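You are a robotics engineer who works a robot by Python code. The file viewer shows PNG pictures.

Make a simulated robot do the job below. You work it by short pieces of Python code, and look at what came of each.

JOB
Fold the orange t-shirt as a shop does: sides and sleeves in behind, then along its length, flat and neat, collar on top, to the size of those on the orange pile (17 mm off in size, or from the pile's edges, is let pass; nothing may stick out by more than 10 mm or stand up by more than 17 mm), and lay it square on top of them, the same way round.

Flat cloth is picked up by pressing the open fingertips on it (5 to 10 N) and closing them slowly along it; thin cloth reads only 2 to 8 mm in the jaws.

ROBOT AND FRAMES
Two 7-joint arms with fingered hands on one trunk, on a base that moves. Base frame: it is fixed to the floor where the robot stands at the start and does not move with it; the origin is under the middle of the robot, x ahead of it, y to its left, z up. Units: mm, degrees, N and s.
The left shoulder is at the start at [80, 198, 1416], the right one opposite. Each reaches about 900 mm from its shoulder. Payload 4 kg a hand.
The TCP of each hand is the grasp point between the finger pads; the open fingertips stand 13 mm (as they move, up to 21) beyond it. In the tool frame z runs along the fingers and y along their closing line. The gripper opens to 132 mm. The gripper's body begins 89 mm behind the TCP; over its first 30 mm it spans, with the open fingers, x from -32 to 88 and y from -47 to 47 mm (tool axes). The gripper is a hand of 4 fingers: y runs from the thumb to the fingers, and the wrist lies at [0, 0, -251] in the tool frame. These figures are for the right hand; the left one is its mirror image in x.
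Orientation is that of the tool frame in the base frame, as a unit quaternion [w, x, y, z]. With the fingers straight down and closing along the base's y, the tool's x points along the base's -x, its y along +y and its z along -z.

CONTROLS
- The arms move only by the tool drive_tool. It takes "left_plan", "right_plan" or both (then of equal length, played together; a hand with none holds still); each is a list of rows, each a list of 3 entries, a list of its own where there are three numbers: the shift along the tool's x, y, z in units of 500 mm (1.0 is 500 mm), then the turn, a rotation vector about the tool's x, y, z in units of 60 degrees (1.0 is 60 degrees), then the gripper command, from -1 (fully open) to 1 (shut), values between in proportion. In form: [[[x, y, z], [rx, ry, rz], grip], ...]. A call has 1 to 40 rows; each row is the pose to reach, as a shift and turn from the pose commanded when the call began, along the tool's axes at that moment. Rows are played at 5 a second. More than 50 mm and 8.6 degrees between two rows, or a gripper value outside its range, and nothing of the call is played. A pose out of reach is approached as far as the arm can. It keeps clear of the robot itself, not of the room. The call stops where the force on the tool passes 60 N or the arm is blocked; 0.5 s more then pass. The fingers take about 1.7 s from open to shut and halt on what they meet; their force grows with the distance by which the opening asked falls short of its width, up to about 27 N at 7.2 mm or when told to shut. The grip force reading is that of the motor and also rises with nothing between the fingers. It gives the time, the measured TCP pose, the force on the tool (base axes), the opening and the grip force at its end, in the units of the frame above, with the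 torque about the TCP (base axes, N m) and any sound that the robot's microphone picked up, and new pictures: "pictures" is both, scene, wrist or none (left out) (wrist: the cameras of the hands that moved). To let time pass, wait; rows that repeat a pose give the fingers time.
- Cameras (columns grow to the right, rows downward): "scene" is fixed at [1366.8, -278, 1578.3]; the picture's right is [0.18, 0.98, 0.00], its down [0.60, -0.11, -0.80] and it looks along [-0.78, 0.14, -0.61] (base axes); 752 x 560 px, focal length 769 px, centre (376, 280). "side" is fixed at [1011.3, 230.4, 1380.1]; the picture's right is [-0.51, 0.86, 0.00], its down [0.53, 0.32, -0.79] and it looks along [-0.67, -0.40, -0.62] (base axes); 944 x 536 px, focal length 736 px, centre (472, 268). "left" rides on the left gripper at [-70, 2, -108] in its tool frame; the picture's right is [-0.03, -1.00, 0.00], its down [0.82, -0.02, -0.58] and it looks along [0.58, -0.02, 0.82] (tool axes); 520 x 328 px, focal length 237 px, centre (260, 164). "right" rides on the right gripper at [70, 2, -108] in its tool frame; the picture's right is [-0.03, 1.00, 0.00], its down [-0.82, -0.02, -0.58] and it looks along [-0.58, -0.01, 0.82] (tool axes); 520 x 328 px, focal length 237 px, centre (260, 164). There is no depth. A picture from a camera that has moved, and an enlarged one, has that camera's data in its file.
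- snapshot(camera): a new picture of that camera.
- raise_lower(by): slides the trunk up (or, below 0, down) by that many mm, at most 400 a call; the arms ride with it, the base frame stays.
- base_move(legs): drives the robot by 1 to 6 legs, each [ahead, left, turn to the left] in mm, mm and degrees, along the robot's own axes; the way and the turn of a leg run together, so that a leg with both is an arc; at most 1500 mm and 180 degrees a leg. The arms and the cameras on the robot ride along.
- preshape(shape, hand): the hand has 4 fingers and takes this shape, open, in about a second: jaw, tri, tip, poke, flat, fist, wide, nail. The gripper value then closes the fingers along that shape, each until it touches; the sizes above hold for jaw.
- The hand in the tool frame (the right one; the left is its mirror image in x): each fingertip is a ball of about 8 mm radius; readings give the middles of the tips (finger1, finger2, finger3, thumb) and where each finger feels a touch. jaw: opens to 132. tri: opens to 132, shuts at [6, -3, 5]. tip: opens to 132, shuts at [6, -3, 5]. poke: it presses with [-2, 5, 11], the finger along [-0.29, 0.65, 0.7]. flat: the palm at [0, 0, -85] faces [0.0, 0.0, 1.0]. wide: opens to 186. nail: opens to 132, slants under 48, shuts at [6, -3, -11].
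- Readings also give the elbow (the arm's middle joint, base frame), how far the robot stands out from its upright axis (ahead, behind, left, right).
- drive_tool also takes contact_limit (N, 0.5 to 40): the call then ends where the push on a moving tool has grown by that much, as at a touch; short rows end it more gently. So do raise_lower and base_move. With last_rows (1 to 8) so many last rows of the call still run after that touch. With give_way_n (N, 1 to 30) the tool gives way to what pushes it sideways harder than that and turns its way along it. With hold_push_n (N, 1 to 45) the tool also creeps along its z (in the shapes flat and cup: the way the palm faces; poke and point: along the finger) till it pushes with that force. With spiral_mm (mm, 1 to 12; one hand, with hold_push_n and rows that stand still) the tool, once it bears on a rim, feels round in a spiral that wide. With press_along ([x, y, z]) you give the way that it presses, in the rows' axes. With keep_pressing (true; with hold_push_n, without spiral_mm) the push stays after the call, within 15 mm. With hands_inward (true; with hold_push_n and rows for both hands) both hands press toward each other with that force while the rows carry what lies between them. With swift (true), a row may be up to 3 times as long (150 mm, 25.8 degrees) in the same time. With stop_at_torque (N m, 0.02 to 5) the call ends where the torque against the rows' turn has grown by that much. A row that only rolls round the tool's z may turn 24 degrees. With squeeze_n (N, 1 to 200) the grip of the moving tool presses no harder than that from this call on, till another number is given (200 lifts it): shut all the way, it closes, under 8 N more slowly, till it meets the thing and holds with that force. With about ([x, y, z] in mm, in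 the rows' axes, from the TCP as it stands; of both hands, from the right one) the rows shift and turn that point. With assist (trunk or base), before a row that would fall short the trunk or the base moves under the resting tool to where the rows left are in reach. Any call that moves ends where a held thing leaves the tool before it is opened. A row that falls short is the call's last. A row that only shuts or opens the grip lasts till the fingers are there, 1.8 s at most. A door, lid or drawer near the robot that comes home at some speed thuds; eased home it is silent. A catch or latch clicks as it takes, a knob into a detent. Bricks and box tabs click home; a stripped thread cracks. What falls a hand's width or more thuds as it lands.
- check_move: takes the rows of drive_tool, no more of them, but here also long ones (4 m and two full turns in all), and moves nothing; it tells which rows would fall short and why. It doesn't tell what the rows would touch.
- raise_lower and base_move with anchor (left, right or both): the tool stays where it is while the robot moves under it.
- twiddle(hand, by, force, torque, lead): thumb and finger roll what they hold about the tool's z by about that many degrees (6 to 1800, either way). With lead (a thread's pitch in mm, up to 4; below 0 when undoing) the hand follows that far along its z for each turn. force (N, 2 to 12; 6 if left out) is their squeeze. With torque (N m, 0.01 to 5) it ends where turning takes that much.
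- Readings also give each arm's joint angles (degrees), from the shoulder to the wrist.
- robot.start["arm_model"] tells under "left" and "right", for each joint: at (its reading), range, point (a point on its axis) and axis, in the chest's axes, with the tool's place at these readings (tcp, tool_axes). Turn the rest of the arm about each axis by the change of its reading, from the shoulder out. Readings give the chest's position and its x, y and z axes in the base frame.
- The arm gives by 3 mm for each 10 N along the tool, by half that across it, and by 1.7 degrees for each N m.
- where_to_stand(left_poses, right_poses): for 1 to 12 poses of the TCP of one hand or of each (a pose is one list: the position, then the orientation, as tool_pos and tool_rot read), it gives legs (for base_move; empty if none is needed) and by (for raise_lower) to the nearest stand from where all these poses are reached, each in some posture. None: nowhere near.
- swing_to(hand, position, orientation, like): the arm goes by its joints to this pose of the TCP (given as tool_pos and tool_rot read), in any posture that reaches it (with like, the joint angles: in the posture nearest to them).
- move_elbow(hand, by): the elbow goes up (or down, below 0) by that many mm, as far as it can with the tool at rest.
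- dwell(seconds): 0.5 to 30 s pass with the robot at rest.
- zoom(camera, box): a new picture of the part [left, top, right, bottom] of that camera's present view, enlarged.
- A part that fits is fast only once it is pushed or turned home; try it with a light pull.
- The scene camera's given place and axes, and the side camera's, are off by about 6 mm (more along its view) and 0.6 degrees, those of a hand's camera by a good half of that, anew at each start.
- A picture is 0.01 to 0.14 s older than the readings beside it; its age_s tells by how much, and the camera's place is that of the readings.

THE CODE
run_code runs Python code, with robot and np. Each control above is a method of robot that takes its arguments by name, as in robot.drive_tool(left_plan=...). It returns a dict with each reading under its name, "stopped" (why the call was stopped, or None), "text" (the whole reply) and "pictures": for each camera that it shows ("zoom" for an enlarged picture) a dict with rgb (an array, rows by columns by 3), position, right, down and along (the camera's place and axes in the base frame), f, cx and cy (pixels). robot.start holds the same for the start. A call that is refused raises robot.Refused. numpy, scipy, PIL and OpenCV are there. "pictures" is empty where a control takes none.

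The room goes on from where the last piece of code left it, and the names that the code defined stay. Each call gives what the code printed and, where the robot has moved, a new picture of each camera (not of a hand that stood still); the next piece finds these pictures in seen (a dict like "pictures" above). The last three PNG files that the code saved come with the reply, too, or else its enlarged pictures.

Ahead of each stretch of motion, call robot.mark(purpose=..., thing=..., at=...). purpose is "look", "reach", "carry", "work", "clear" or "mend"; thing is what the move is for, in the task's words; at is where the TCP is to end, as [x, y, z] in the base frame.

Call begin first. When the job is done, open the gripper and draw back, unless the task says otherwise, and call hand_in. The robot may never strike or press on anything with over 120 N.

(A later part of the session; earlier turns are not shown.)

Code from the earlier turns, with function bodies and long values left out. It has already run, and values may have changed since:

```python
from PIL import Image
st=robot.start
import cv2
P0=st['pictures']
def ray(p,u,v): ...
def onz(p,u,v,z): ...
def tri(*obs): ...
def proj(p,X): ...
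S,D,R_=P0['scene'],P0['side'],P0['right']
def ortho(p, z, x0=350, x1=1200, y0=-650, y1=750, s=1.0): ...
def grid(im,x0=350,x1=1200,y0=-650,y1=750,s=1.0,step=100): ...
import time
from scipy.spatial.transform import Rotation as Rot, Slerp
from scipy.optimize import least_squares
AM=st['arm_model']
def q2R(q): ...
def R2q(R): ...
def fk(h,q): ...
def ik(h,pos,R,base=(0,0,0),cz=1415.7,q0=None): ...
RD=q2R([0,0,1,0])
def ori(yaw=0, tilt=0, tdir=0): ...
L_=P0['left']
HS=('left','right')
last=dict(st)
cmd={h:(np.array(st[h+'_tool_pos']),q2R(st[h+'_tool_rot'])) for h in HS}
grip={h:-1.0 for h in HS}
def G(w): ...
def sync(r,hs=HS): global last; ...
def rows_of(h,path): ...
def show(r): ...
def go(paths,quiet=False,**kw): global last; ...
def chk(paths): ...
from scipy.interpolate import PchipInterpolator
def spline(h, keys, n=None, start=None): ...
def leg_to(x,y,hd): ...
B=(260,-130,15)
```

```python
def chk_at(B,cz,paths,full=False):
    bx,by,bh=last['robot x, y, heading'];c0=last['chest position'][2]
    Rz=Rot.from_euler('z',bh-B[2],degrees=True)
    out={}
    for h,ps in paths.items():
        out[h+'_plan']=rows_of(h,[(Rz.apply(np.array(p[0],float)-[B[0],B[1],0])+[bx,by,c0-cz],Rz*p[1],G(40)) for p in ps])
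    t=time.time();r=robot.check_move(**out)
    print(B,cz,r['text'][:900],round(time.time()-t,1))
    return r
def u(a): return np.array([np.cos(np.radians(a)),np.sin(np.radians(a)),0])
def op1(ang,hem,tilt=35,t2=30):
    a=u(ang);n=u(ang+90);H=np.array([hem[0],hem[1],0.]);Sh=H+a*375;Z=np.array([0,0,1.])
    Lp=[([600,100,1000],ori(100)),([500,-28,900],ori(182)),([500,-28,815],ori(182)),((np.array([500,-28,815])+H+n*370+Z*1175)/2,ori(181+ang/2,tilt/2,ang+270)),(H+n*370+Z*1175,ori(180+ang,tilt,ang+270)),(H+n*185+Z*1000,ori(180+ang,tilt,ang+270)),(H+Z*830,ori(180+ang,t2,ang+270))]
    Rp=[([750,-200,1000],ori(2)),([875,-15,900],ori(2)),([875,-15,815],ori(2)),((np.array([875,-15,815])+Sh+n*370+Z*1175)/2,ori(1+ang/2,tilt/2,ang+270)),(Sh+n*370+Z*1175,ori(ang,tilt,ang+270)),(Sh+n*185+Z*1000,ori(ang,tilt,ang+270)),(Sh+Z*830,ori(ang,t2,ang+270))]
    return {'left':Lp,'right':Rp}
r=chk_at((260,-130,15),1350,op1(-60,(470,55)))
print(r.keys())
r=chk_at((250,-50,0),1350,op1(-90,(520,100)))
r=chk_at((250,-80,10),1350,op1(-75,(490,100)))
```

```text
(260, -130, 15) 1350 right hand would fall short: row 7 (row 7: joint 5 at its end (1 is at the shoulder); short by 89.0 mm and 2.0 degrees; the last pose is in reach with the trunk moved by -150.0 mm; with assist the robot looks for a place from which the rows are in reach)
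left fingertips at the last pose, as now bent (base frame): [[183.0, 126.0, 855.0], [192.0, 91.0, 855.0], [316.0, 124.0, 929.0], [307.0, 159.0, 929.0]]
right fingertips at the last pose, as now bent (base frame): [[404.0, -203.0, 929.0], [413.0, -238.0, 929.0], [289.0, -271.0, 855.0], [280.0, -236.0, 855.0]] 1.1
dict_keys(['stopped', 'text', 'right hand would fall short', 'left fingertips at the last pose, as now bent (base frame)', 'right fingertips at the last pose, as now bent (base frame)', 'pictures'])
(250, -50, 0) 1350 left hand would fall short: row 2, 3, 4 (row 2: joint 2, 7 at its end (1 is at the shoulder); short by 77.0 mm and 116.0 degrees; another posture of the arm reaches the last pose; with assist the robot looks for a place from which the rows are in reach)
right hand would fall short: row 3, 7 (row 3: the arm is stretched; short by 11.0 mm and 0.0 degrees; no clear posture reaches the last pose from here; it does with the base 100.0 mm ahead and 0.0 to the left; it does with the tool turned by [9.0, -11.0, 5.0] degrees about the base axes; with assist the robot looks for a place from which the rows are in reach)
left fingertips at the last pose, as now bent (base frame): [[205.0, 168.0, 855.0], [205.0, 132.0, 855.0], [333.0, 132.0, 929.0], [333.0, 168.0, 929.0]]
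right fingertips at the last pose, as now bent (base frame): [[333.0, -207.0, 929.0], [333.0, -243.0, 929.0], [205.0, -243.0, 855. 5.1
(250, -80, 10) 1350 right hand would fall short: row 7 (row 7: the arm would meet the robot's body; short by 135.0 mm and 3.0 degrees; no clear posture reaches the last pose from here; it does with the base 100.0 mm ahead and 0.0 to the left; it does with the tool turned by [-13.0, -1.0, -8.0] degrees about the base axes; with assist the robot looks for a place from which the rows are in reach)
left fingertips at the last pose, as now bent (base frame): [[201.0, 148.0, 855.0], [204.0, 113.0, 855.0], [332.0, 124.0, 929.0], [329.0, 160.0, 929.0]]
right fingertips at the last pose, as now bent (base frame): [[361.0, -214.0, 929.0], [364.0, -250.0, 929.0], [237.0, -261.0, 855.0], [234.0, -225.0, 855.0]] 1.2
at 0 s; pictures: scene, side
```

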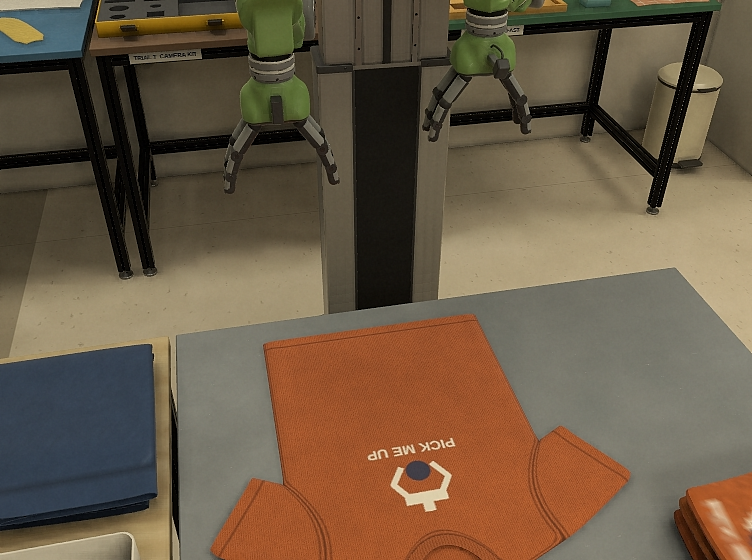

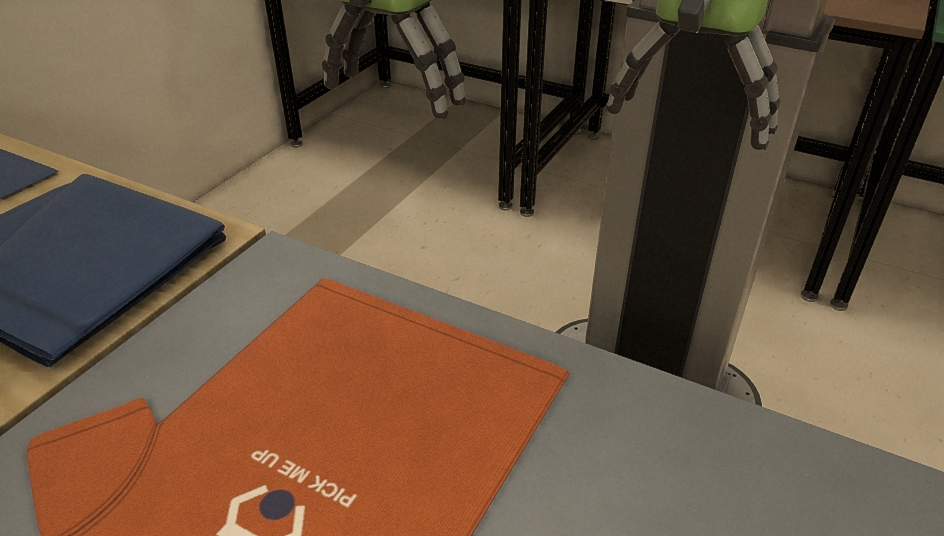

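```python
qs=np.array([0,0,40,80,130,120,60.])
for cz in (1416,1330,1250,1170):
  for off in (0,20):
    s=''
    for r_ in range(200,701,100):
        best=-1;q=qs
        for t in range(0,61,10):
            q,e,pts=ik('right',[80+r_,-198,830],ori(-90+off,t,180+off),(0,0,0),cz,q)
            if e<1 and pts[2:5,2].min()>900: best=t
        s+=f' {r_}:{best}'
    print('low',cz,off,s)
  s=''
  for r_ in range(400,801,100):
    ok=[];q=qs
    for t in range(0,81,10):
        q,e,pts=ik('right',[80+r_,-198,1175],ori(-90,t,180),(0,0,0),cz,q)
        if e<1: ok.append(t)
    s+=f' {r_}:{ok[:1]+ok[-1:]}'
  print('high',cz,s)
```

```text
low 1416 0  200:20 300:30 400:30 500:30 600:20 700:-1
low 1416 20  200:10 300:10 400:20 500:10 600:-1 700:-1
high 1416  400:[20, 70] 500:[0, 70] 600:[0, 70] 700:[20, 60] 800:[40, 50]
low 1330 0  200:30 300:30 400:40 500:40 600:40 700:-1
low 1330 20  200:20 300:20 400:20 500:20 600:20 700:-1
high 1330  400:[40, 80] 500:[20, 80] 600:[0, 80] 700:[20, 70] 800:[40, 60]
low 1250 0  200:30 300:40 400:50 500:50 600:50 700:40
low 1250 20  200:20 300:30 400:30 500:30 600:30 700:-1
high 1250  400:[50, 80] 500:[40, 80] 600:[0, 80] 700:[20, 80] 800:[50, 70]
low 1170 0  200:20 300:50 400:20 500:20 600:30 700:50
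low 1170 20  200:30 300:20 400:20 500:20 600:30 700:20
high 1170  400:[60, 80] 500:[50, 80] 600:[] 700:[30, 80] 800:[50, 70]
at 0 s; pictures: none, as the robot has not moved
```

```python
def chk_at(B,cz,paths,full=False):
    bx,by,bh=last['robot x, y, heading'];c0=last['chest position'][2]
    Rz=Rot.from_euler('z',bh-B[2],degrees=True)
    out={}
    for h,ps in paths.items():
        out[h+'_plan']=rows_of(h,[(Rz.apply(np.array(p[0],float)-[B[0],B[1],0])+[bx,by,c0-cz],Rz*p[1],G(40)) for p in ps])
    r=robot.check_move(**out)
    print(B,cz,{k:str(v)[:330] for k,v in r.items() if 'short' in k} or 'ok')
    return r
r=chk_at((240,-150,20),1280,op1(-65,(480,100),45,25))
r=chk_at((240,-150,20),1280,op1(-65,(500,100),45,25))
r=chk_at((220,-150,20),1280,op1(-65,(490,80),45,25))
r=chk_at((220,-130,20),1280,op1(-70,(500,60),45,30))
r=chk_at((220,-130,20),1300,op1(-70,(500,80),45,25))
```

```text
(240, -150, 20) 1280 {'left hand would fall short': 'row 1, 2 (row 1: joint 3, 6 at its end (1 is at the shoulder); short by 96.0 mm and 51.0 degrees; another posture of the arm reaches the last pose; with assist the robot looks for a place from which the rows are in reach)', 'right hand would fall short': 'row 1, 2, 7 (row 1: joint 3, 6 at its end (1 is at the shoulder); short by 60.0 mm and 8.0 degrees; the last pose is in reach with the trunk moved by -100.0 mm; with assist the robot looks for a place from which the rows are in reach)'}
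(240, -150, 20) 1280 {'left hand would fall short': 'row 1, 2 (row 1: joint 3, 6 at its end (1 is at the shoulder); short by 96.0 mm and 51.0 degrees; another posture of the arm reaches the last pose; with assist the robot looks for a place from which the rows are in reach)', 'right hand would fall short': 'row 1, 2, 7 (row 1: joint 3, 6 at its end (1 is at the shoulder); short by 60.0 mm and 8.0 degrees; the last pose is in reach with the trunk moved by -50.0 mm; with assist the robot looks for a place from which the rows are in reach)'}
(220, -150, 20) 1280 {'left hand would fall short': 'row 1, 2 (row 1: joint 3, 6 at its end (1 is at the shoulder); short by 104.0 mm and 51.0 degrees; another posture of the arm reaches the last pose; with assist the robot looks for a place from which the rows are in reach)', 'right hand would fall short': 'row 1, 2 (row 1: joint 3, 6 at its end (1 is at the shoulder); short by 57.0 mm and 7.0 degrees; another posture of the arm reaches the last pose; with assist the robot looks for a place from which the rows are in reach)'}
(220, -130, 20) 1280 {'left hand would fall short': 'row 1, 2 (row 1: joint 3, 6 at its end (1 is at the shoulder); short by 99.0 mm and 51.0 degrees; another posture of the arm reaches the last pose; with assist the robot looks for a place from which the rows are in reach)', 'right hand would fall short': 'row 1, 2, 7 (row 1: joint 3, 6 at its end (1 is at the shoulder); short by 59.0 mm and 8.0 degrees; the last pose is in reach with the trunk moved by -150.0 mm; with assist the robot looks for a place from which the rows are in reach)'}
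(220, -130, 20) 1300 {'left hand would fall short': 'row 1, 2 (row 1: joint 3, 6 at its end (1 is at the shoulder); short by 73.0 mm and 40.0 degrees; another posture of the arm reaches the last pose; with assist the robot looks for a place from which the rows are in reach)', 'right hand would fall short': 'row 1, 7 (row 1: joint 3, 6 at its end (1 is at the shoulder); short by 24.0 mm and 4.0 degrees; the last pose is in reach with the trunk moved by -100.0 mm; with assist the robot looks for a place from which the rows are in reach)'}
at 0 s; pictures: scene, side
```

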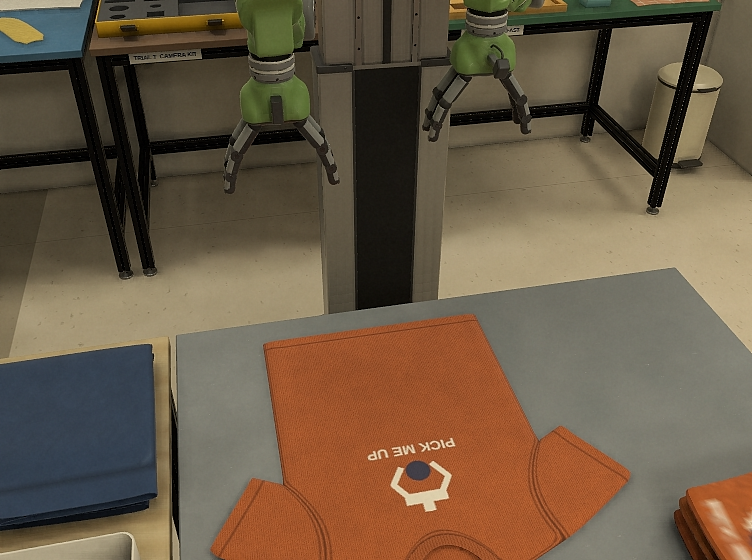

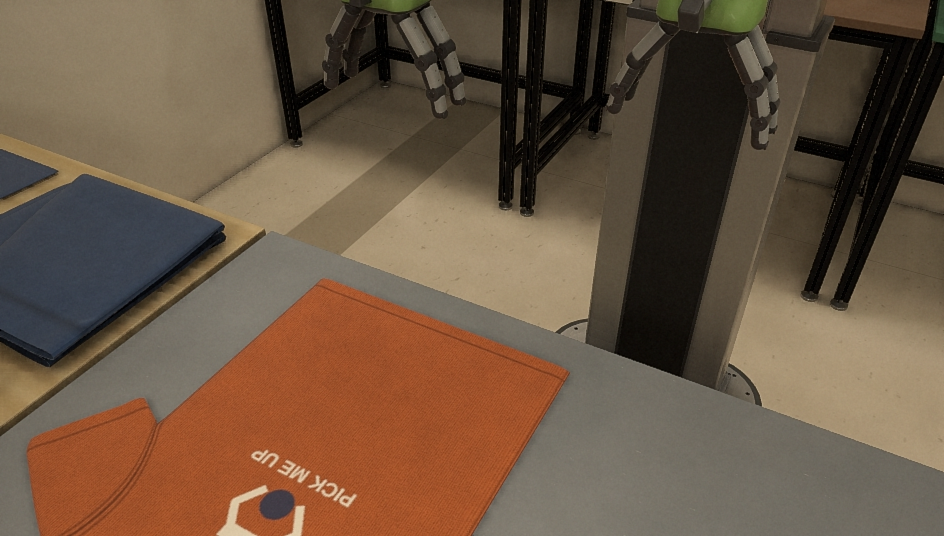

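```python
robot.mark(purpose='reach',thing='orange t-shirt',at=[875,-15,815])
r=robot.base_move(legs=[leg_to(225,-150,20)]);sync(r);show(r);print(r['text'][:300])
```

```text
t 2.6 stopped None base [228.6, -145.3, 20.2] chest z 1415.7
  left [495.0, 23.7, 1042.4] [-0.001, -0.176, 0.984, 0.0] F [-1.3, 0.1, 0.6] open 131.9 gf 0.0 q [-29.0, -55.5, 83.9, 88.2, 110.8, 158.6, -130.2] el [207.0, 68.0, 1190.0]
  right [677.7, -243.6, 1028.6] [-0.001, -0.176, 0.984, 0.001] F [-0.8, -0.6, 0.0] open 131.9 gf 0.0 q [8.5, -38.8, 75.6, 80.7, 107.8, 161.7, 9.3] el [394.0, -302.0, 1172.0]
time: 2.6
left_tool_pos: [495.0, 23.7, 1042.4]
left_tool_rot: [-0.001, -0.176, 0.984, 0.0]
left_force: [-1.3, 0.1, 0.6]
left_moment: [-0.1, -0.29, 0.05]
left_opening: 131.9
left_gripper_force: 0.0
left_shape: jaw
left_fingertips: [[-17.7, 74.3, 4.7], [17.7, 73.8, 6.0], [18.1, -74.0, 6.1], [-18.6, -7
at 3 s; pictures: scene, right, left, side
```

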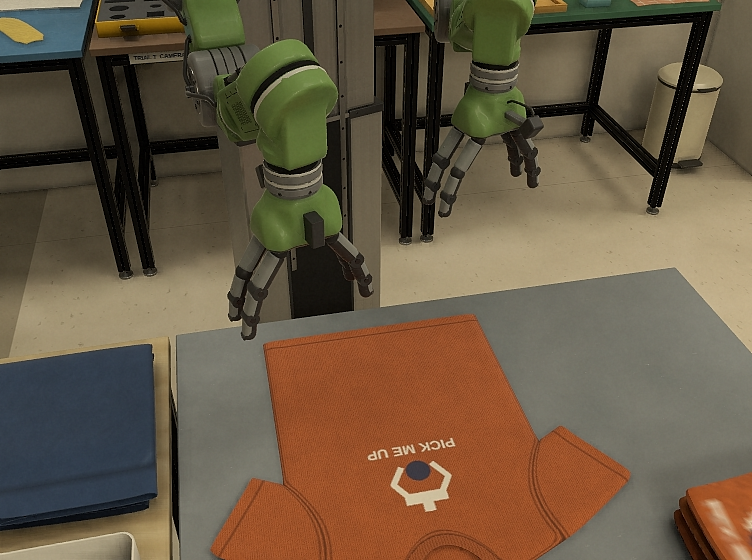

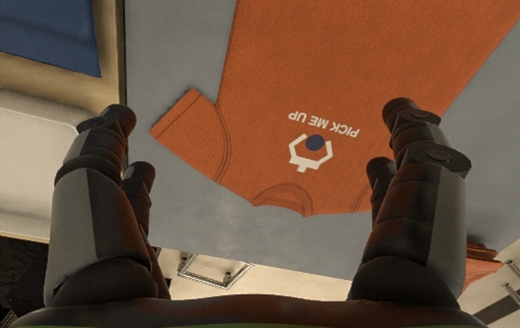

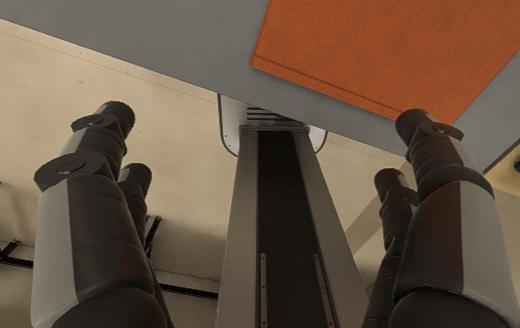

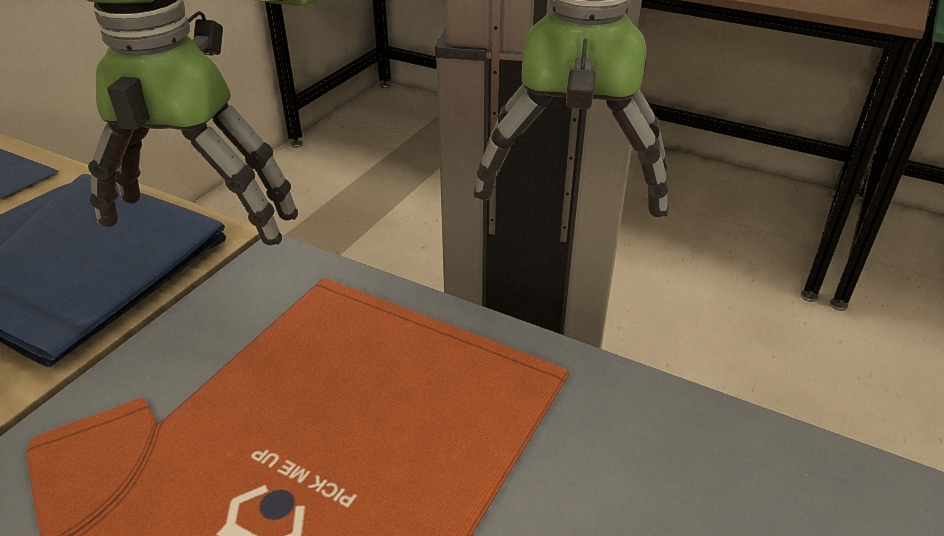

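```python
P1=dict(seen)
zr1=robot.zoom(camera='right',box=[130,60,400,230])['pictures']['zoom']
robot.mark(purpose='look',thing='orange pile',at=[805,245,1040])
pl=spline('left',[(11,[660,150,1042],ori(108),-1),(22,[805,245,1040],ori(195),-1)])
chk({'left':pl})
r=go({'left':pl},pictures='both');P2=r['pictures']
```

```text
every row is in reach
left fingertips at the last pose, as now bent (base frame): [[805.0, 169.0, 1036.0], [840.0, 178.0, 1036.0], [801.0, 321.0, 1036.0], [767.0, 312.0, 1036.0]]
t 7.6 stopped None base [228.4, -145.3, 20.2] chest z 1416.3
  left [804.7, 245.8, 1040.3] [0.002, 0.991, 0.131, -0.001] F [-1.8, 0.1, 0.1] open 131.9 gf 0.0 q [-2.5, 49.0, 12.6, 41.7, 133.2, 130.0, 40.5] el [511.0, 153.0, 1258.0]
  right [676.4, -242.9, 1029.2] [0.0, -0.176, 0.984, 0.0] F [-0.1, -0.8, -0.1] open 131.9 gf 0.0 q [8.6, -39.2, 75.5, 81.3, 107.9, 161.6, 9.3] el [392.0, -302.0, 1172.0]
at 8 s; pictures: scene, left, side, 019_zoom.png
```

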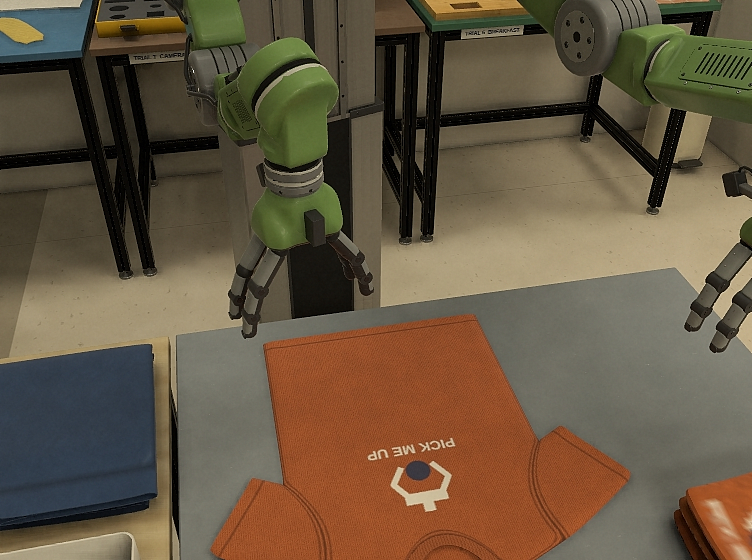

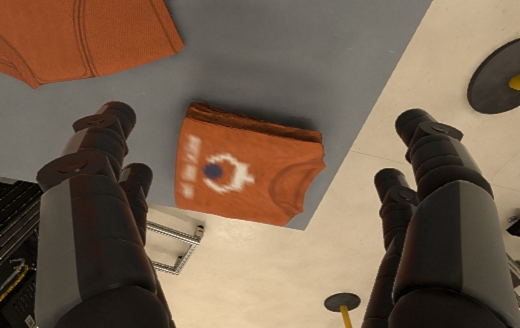

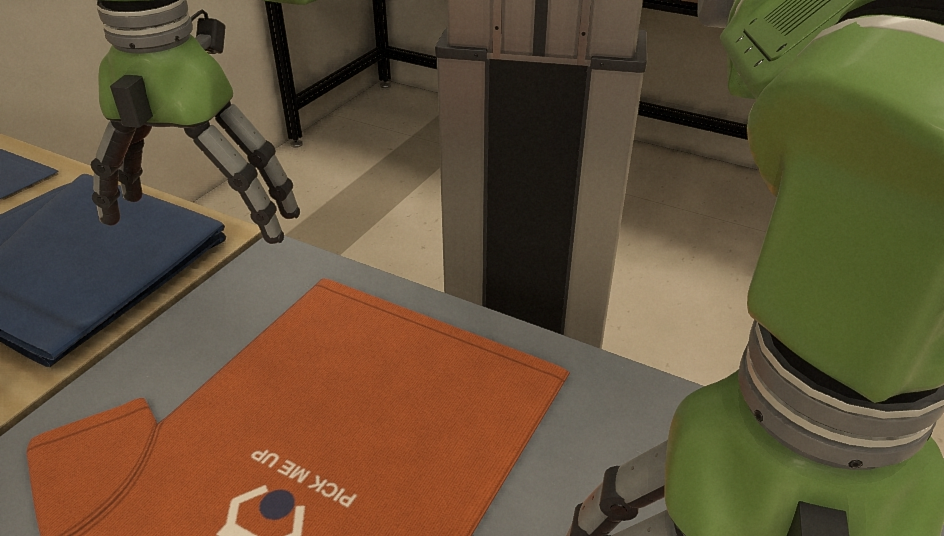

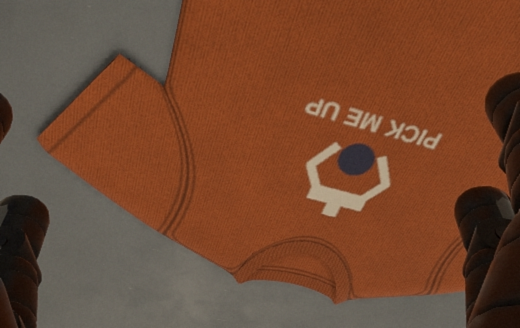

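```python
zp=robot.zoom(camera='left',box=[150,90,360,240])['pictures']['zoom']
zp_a=robot.zoom(camera='left',box=[165,92,265,160])['pictures']['zoom']
zp_b=robot.zoom(camera='left',box=[255,110,345,235])['pictures']['zoom']
zs=robot.zoom(camera='scene',box=[652,460,752,560])['pictures']['zoom']
for n,p in (('zp',zp),('zp_a',zp_a),('zp_b',zp_b),('zs',zs)): print(n,p['rgb'].shape,p['f'],p['cx'],p['cy'])
Image.fromarray(cv2.resize(zp['rgb'],None,fx=2,fy=2,interpolation=cv2.INTER_CUBIC)).save('a.png')
Image.fromarray(np.hstack([cv2.resize(zp_a['rgb'],None,fx=2,fy=2,interpolation=cv2.INTER_CUBIC)])).save('b.png')
Image.fromarray(zs['rgb']).save('c.png')
Lc=P2['left']
print('posts',[onz(Lc,u_,v,0).round(0).tolist() for u_,v in ((468,92),(515,82),(490,113),(519,40),(342,302),(324,303),(361,300))])
print('table',[onz(Lc,u_,v,803).round(0).tolist() for u_,v in ((304,231),(433,0),(150,203))])
```

```text
zp (328, 520, 3) 519.2 270.9 161.8
zp_a (328, 520, 3) 1145.2 477.1 347.3
zp_b (328, 520, 3) 623.0 155.0 141.7
zs (560, 752, 3) 4308.0 -1353.6 -1008.0
posts [[812.0, 1300.0, 0.0], [709.0, 1476.0, 0.0], [868.0, 1490.0, 0.0], [565.0, 1337.0, 0.0], [2886.0, 1711.0, 0.0], [2957.0, 1549.0, 0.0], [2796.0, 1871.0, 0.0]]
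table [[1115.0, 438.0, 803.0], [681.0, 424.0, 803.0], [1124.0, 109.0, 803.0]]
at 8 s; pictures: a.png, b.png, c.png
```

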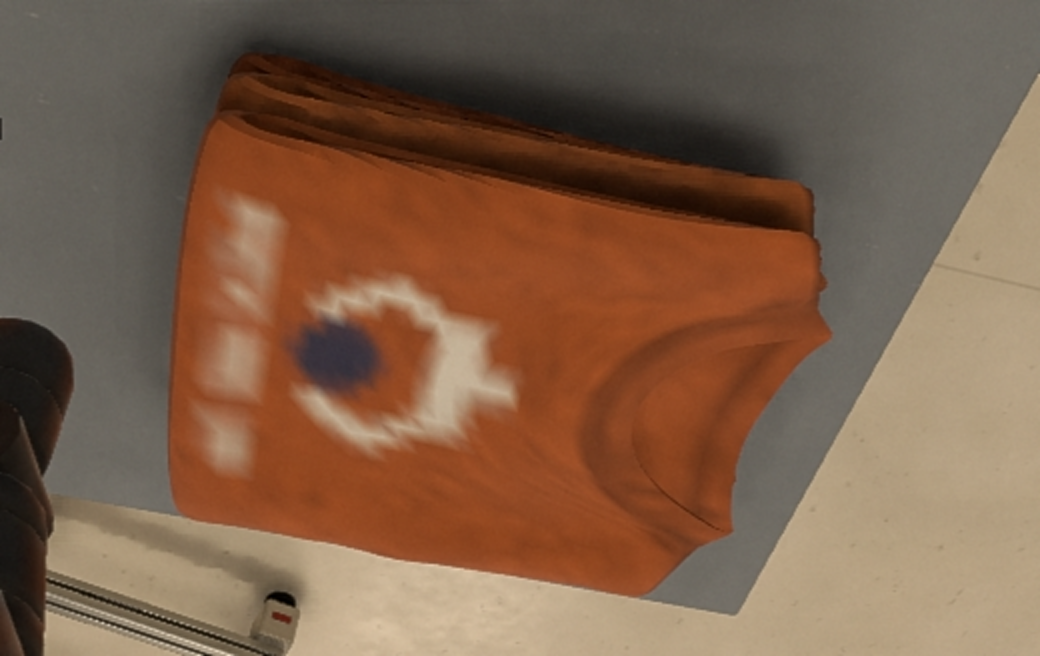

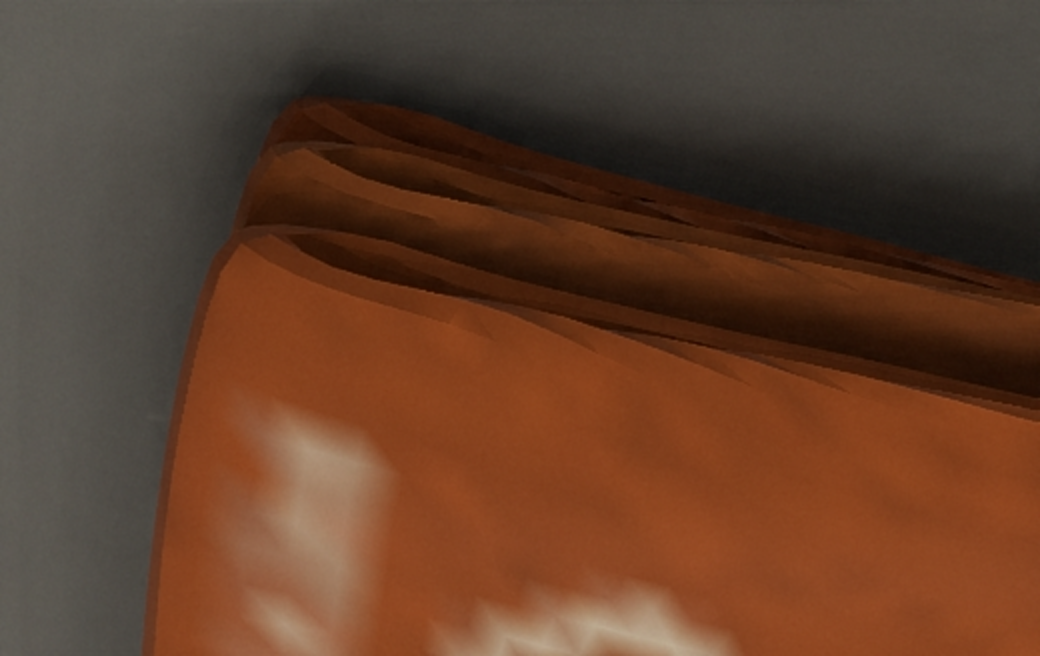

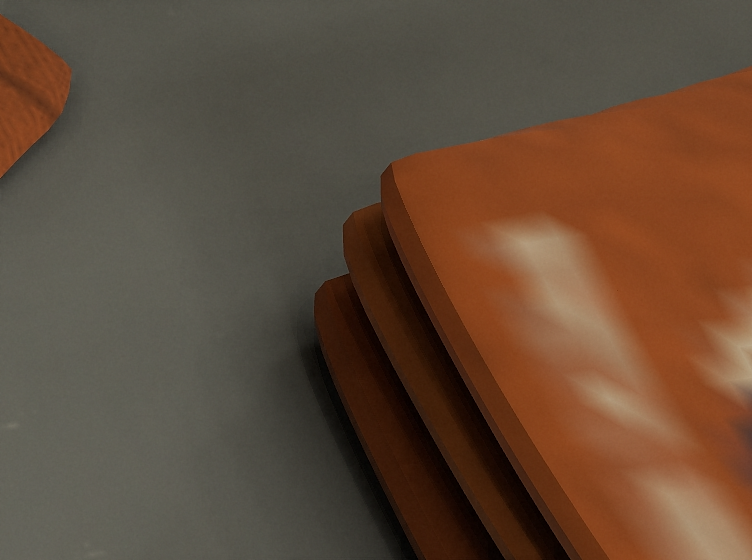

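```python
print(tri((zp_a,122,118),(zs,394,166)))
print(tri((zp_a,138,76),(zs,354,214)))
print(tri((zp_a,150,52),(zs,325,284)))
print(tri((zp,140,105),(zs,548,218)))
print('sleeve tip',tri((Lc,184,47),(S,629,474)), tri((Lc,186,46),(zs,70,75)))
Image.fromarray(grid(ortho(zp,848,830,1130,100,460,3),830,1130,100,460,3,50)).save('a.png')
Image.fromarray(grid(ortho(zr1,803,650,980,-420,60,2.5),650,980,-420,60,2.5,50)).save('b.png')
Image.fromarray(np.hstack([grid(ortho(Lc,803,650,1000,-120,200,2),650,1000,-120,200,2,50),grid(ortho(P1['left'],803,400,750,-200,120,2),400,750,-200,120,2,50)])).save('c.png')
```

```text
(array([886.7, 169.5, 859.2]), [0.2, 0.2])
(array([883. , 168.3, 838.9]), [0.0, 0.0])
(array([884.4, 166.7, 817.5]), [0.1, 0.1])
(array([908.7, 190.9, 865.6]), [1.3, 1.3])
sleeve tip (array([816.3, 143.7, 804.9]), [1.2, 1.2]) (array([814.7, 146. , 803.8]), [1.0, 1.0])
at 8 s; pictures: a.png, b.png, c.png
```

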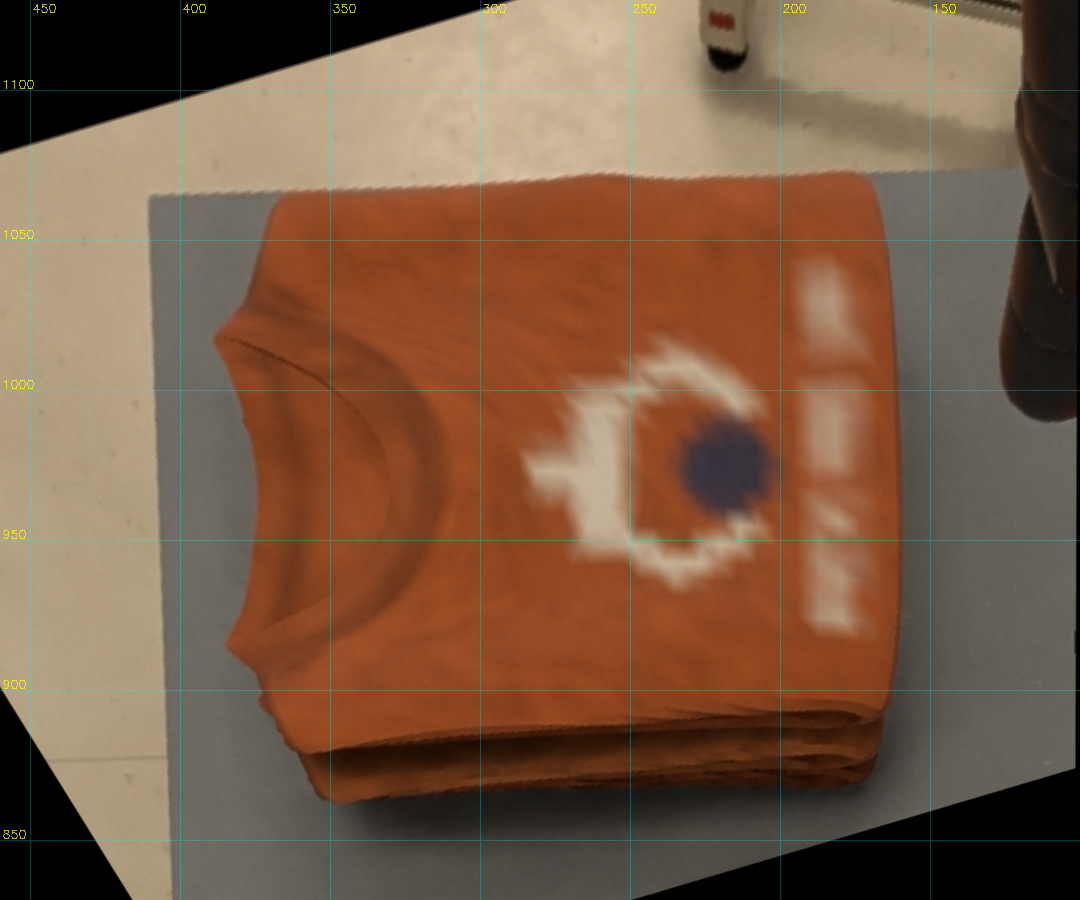

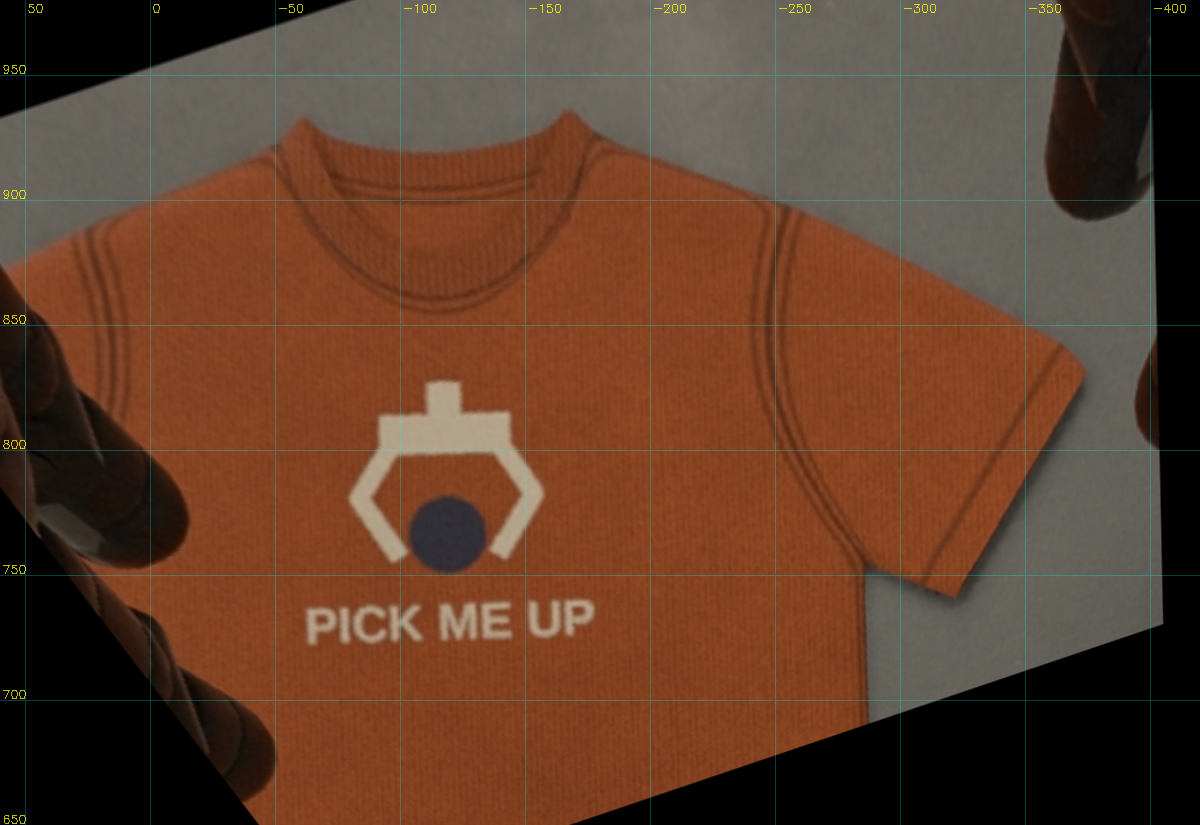

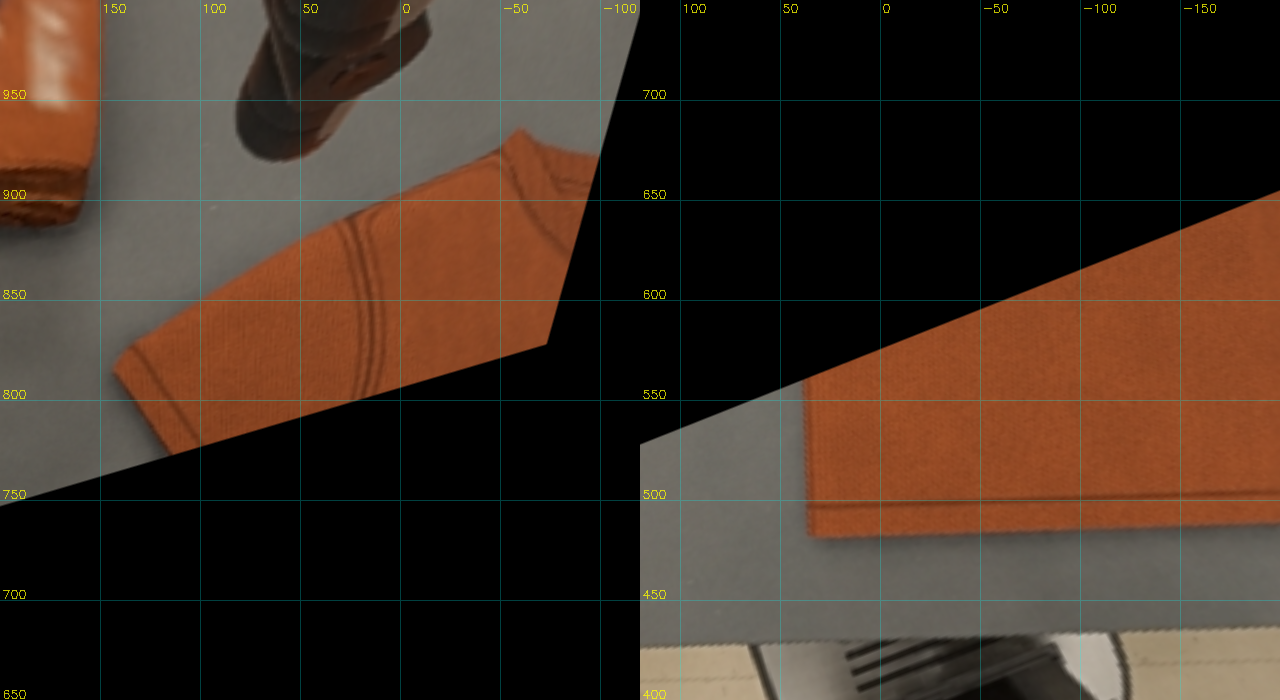

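```python
GL=np.array([515,-36.,0]);GR=np.array([870,-25.3,0]);Z=np.array([0,0,1.]);A0=1.73
robot.mark(purpose='reach',thing='orange t-shirt, left fold line at hem and shoulder',at=[870,-25,822])
pl=spline('left',[(6,[650,110,1020],ori(188),G(90)),(12,GL+Z*1000,ori(180+A0),G(52))])
pr=spline('right',[(6,[775,-135,1015],ori(11),G(90)),(12,GR+Z*1000,ori(A0),G(52))])
chk({'left':pl,'right':pr})
r=go({'left':pl,'right':pr},pictures='both');P3=r['pictures']
print(r['left_fingertips'],r['right_fingertips'])
```

```text
every row is in reach
left fingertips at the last pose, as now bent (base frame): [[497.0, -110.0, 996.0], [533.0, -109.0, 996.0], [529.0, 39.0, 996.0], [493.0, 38.0, 996.0]]
right fingertips at the last pose, as now bent (base frame): [[848.0, 48.0, 996.0], [884.0, 50.0, 996.0], [888.0, -98.0, 996.0], [853.0, -99.0, 996.0]]
t 11.1 stopped None base [228.4, -145.3, 20.2] chest z 1417.9
  left [513.7, -34.8, 1000.4] [0.001, 1.0, 0.015, -0.001] F [-0.8, -1.6, 1.6] open 51.3 gf 0.0 q [-40.0, -42.0, 71.2, 84.2, 118.4, 149.7, 49.9] el [235.0, 64.0, 1164.0]
  right [867.8, -25.1, 1000.9] [0.0, -0.016, 1.0, -0.001] F [-0.2, -1.3, 1.2] open 52.0 gf 0.0 q [-9.3, 42.9, 5.9, 55.8, 131.6, 131.9, 69.5] el [600.0, -176.0, 1212.0]
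[[-17.6, 34.8, 5.7], [18.3, 33.9, 5.6], [17.9, -33.8, 5.4], [-18.1, -34.2, 5.4]] [[17.8, 34.2, 5.2], [-18.3, 33.3, 5.3], [-18.0, -34.6, 4.8], [17.9, -34.6, 5.1]]
at 11 s; pictures: scene, right, left, side
```

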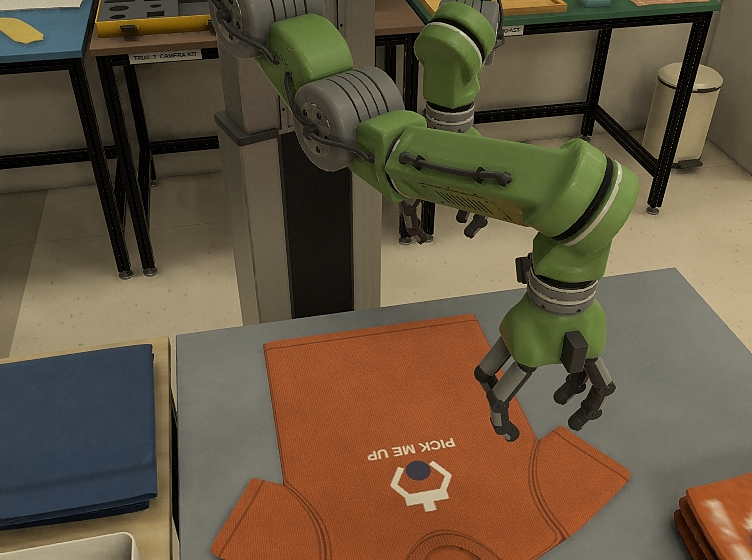

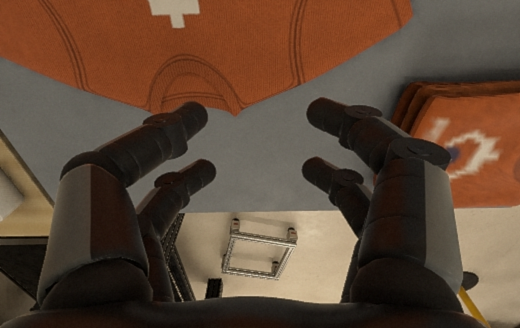

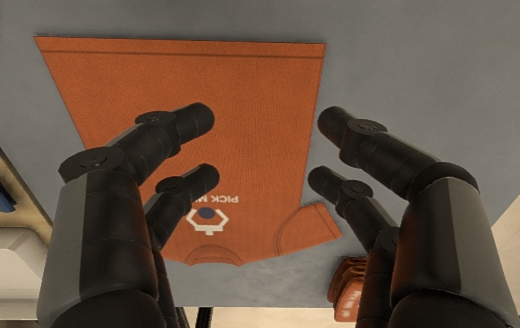

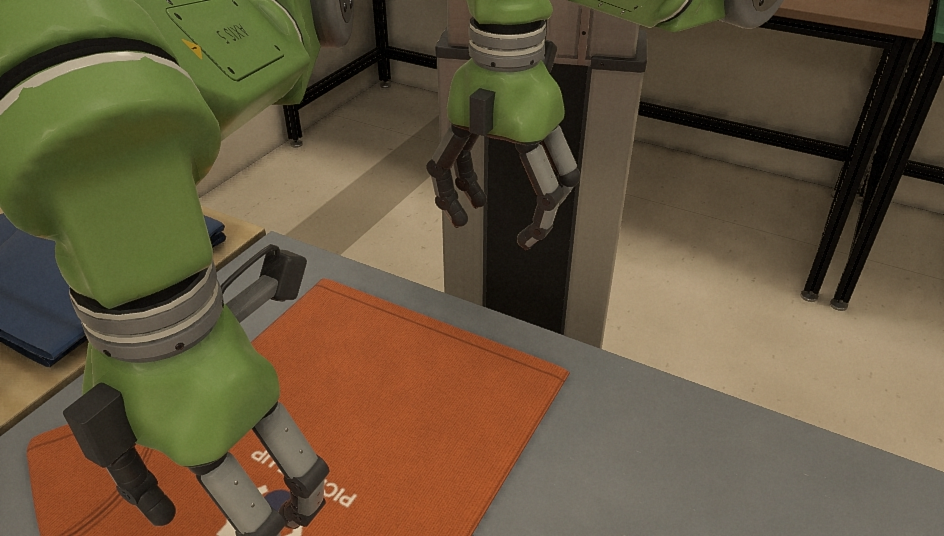

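```python
zr3=robot.zoom(camera='right',box=[380,70,520,220])['pictures']['zoom']
zl3=robot.zoom(camera='left',box=[20,20,350,130])['pictures']['zoom']
Image.fromarray(cv2.resize(zr3['rgb'],None,fx=2,fy=2,interpolation=cv2.INTER_CUBIC)).save('a.png')
Image.fromarray(grid(ortho(zl3,804,450,600,-320,70,3),450,600,-320,70,3,50)).save('b.png')
Image.fromarray(grid(ortho(P3['right'],804,780,980,-300,170,2.5),780,980,-300,170,2.5,50)).save('c.png')
```

```text
at 11 s; pictures: a.png, b.png, c.png
```

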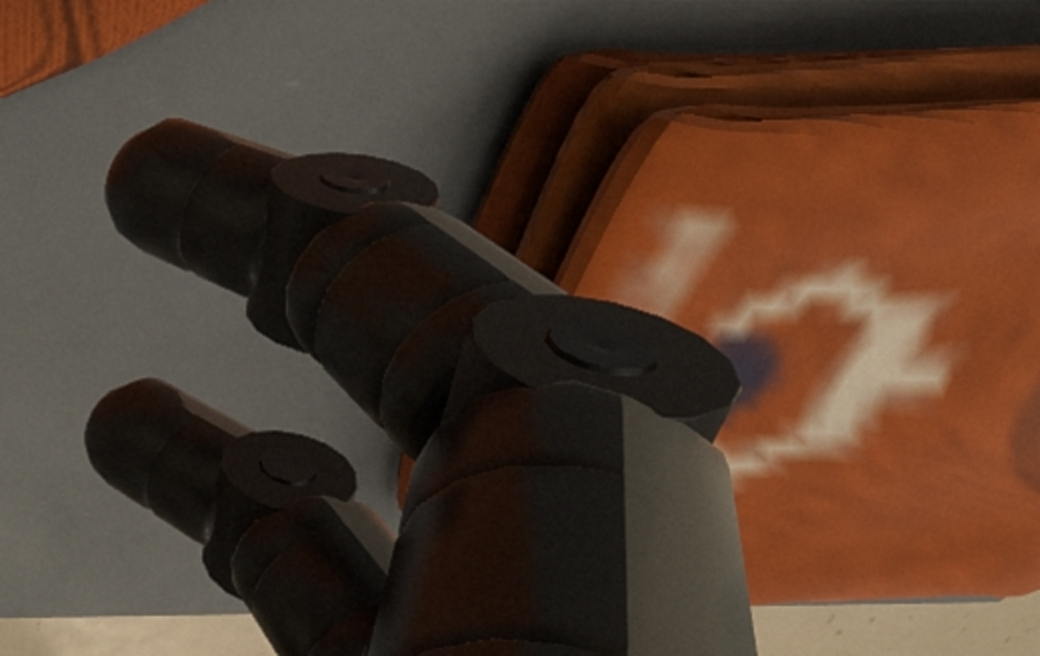

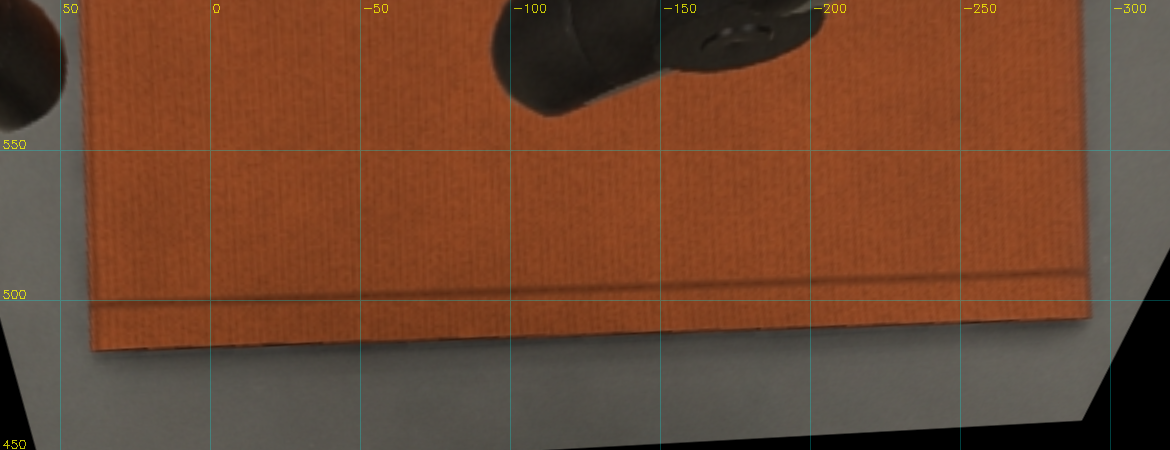

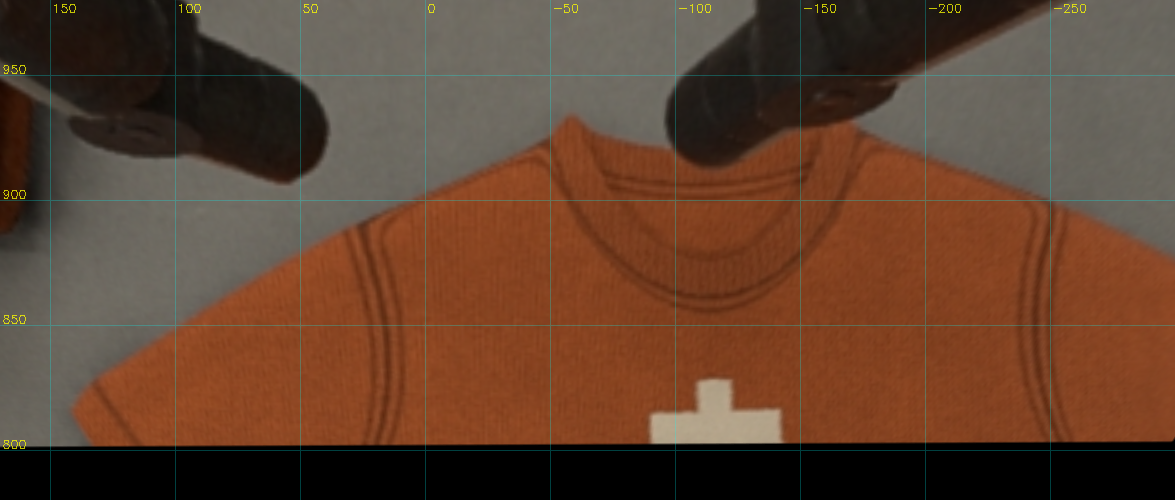

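```python
for a,b in (((515,378),(955,352)),((516,408),(942,394)),((497,322),(953,295)),((400,277),(862,263)),((470,437),(860,440)),((282,210),(733,212)),((222,115),(672,113))):
    print(tri((zp,a[0]/2,a[1]/2),(zr3,b[0]/2,b[1]/2)))
for z in (850,857,863):
    print(z,[onz(zp,a/2,b/2,z)[:2].round(0).tolist() for a,b in ((222,115),(500,187),(810,236),(831,335),(732,530),(650,593),(400,560),(182,516),(170,400))])
```

```text
(array([958.8, 280.9, 854.2]), [1.5, 1.5])
(array([972.7, 285.1, 854.3]), [0.9, 0.9])
(array([938.9, 268.7, 853.8]), [0.2, 0.2])
(array([926.6, 232.6, 859.2]), [0.4, 0.4])
(array([992. , 272.7, 852.4]), [1.5, 1.5])
(array([912.5, 191.7, 858.9]), [0.7, 0.7])
(array([888.4, 168.7, 853.3]), [0.7, 0.7])
850 [[891.0, 168.0], [890.0, 256.0], [879.0, 359.0], [914.0, 384.0], [1014.0, 388.0], [1060.0, 369.0], [1070.0, 262.0], [1070.0, 172.0], [1010.0, 163.0]]
857 [[887.0, 170.0], [887.0, 256.0], [875.0, 356.0], [909.0, 380.0], [1008.0, 384.0], [1052.0, 366.0], [1062.0, 261.0], [1062.0, 174.0], [1004.0, 164.0]]
863 [[884.0, 171.0], [884.0, 255.0], [873.0, 354.0], [906.0, 377.0], [1002.0, 381.0], [1046.0, 363.0], [1056.0, 260.0], [1056.0, 175.0], [998.0, 165.0]]
at 11 s; pictures: none, as the robot has not moved
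```

```python
GL=np.array([515,-35.,0]);GR=np.array([870,-24.4,0])
r=robot.raise_lower(by=-138);sync(r);show(r)
pl=spline('left',[(3,GL+Z*824,ori(180+A0),G(52))]);pr=spline('right',[(3,GR+Z*824,ori(A0),G(52))])
r=go({'left':pl,'right':pr},pictures='none')
def still(h,gs): return [(cmd[h][0].copy(),cmd[h][1],g) for g in gs]
r=go({h:still(h,[G(52)]*6) for h in HS},hold_push_n=7,pictures='both');print(r['text'])
```

```text
t 13.3 stopped None base [228.4, -145.3, 20.2] chest z 1280.0
  left [513.4, -34.6, 862.4] [0.0, 1.0, 0.015, -0.001] F [-0.6, 0.1, 1.5] open 51.3 gf 0.2 q [-40.0, -42.1, 71.3, 84.2, 118.5, 149.6, 49.9] el [234.0, 64.0, 1026.0]
  right [867.9, -25.7, 863.4] [0.0, -0.016, 1.0, -0.001] F [0.4, -1.2, 1.8] open 52.0 gf 0.1 q [-9.3, 43.1, 5.5, 56.0, 131.5, 132.0, 69.4] el [601.0, -176.0, 1074.0]
t 14.5 stopped None base [228.4, -145.3, 20.2] chest z 1280.0
  left [515.0, -35.6, 824.2] [0.0, 1.0, 0.015, -0.001] F [-1.0, -0.4, 1.1] open 51.3 gf 0.0 q [-40.0, -37.3, 60.6, 86.5, 124.6, 141.9, 56.2] el [232.0, 65.0, 1007.0]
  right [869.9, -23.7, 823.3] [0.0, -0.016, 1.0, -0.001] F [-1.5, 0.0, 1.6] open 52.0 gf 0.1 q [-9.3, 45.3, 0.5, 52.1, 138.5, 120.9, 76.4] el [601.0, -176.0, 1071.0]
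t 16.2 stopped None base [228.4, -145.3, 20.2] chest z 1280.1
  left [515.2, -35.6, 816.1] [0.001, 1.0, 0.015, 0.0] F [-0.1, -1.4, 3.5] open 51.7 gf 0.0 q [-39.9, -36.3, 58.4, 86.8, 126.1, 139.9, 57.6] el [231.0, 65.0, 1003.0]
  right [870.4, -23.6, 816.0] [0.002, -0.015, 1.0, 0.0] F [-1.7, -2.5, 6.9] open 52.0 gf 0.0 q [-9.3, 45.8, -0.5, 50.9, 140.0, 118.3, 77.8] el [601.0, -176.0, 1071.0]
time: 16.2
left_tool_pos: [515.2, -35.6, 816.1]
left_tool_rot: [0.001, 1.0, 0.015, 0.0]
left_force: [-0.1, -1.4, 3.5]
left_mean force: [-0.25, -1.29, 2.12]
left_moment: [0.34, 0.03, 0.08]
left_opening: 51.7
left_gripper_force: 0.0
left_shape: jaw
left_fingertips: [[-17.6, 34.8, 5.7], [18.3, 33.9, 5.6], [17.9, -33.8, 5.4], [-18.1, -34.2, 5.4]]
left_joint angles: [-39.9, -36.3, 58.4, 86.8, 126.1, 139.9, 57.6]
left_elbow: [231.0, 65.0, 1003.0]
right_tool_pos: [870.4, -23.6, 816.0]
right_tool_rot: [0.002, -0.015, 1.0, 0.0]
right_force: [-1.7, -2.5, 6.9]
right_mean force: [-0.93, -0.86, 2.49]
right_moment: [0.47, -0.11, 0.21]
right_opening: 52.0
right_gripper_force: 0.0
right_shape: jaw
right_fingertips: [[17.8, 34.2, 5.2], [-18.3, 33.3, 5.3], [-18.0, -34.6, 4.8], [17.9, -34.6, 5.1]]
right_joint angles: [-9.3, 45.8, -0.5, 50.9, 140.0, 118.3, 77.8]
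right_elbow: [601.0, -176.0, 1071.0]
left joints allow a turn about the tool's z of: [240.0, -130.0]
right joints allow a turn about the tool's z of: [90.0, -250.0]
trunk travel left (down, up): [-689.0, 151.0]
robot x, y, heading: [228.4, -145.3, 20.2]
stands out: [700.0, 280.0, 340.0, 280.0]
chest position: [228.3, -148.0, 1280.1]
chest axes: [[0.9382, 0.3461, -0.0012], [-0.3461, 0.9382, -0.0002], [0.0011, 0.0006, 1.0]]
at 16 s; pictures: scene, right, left, side
```

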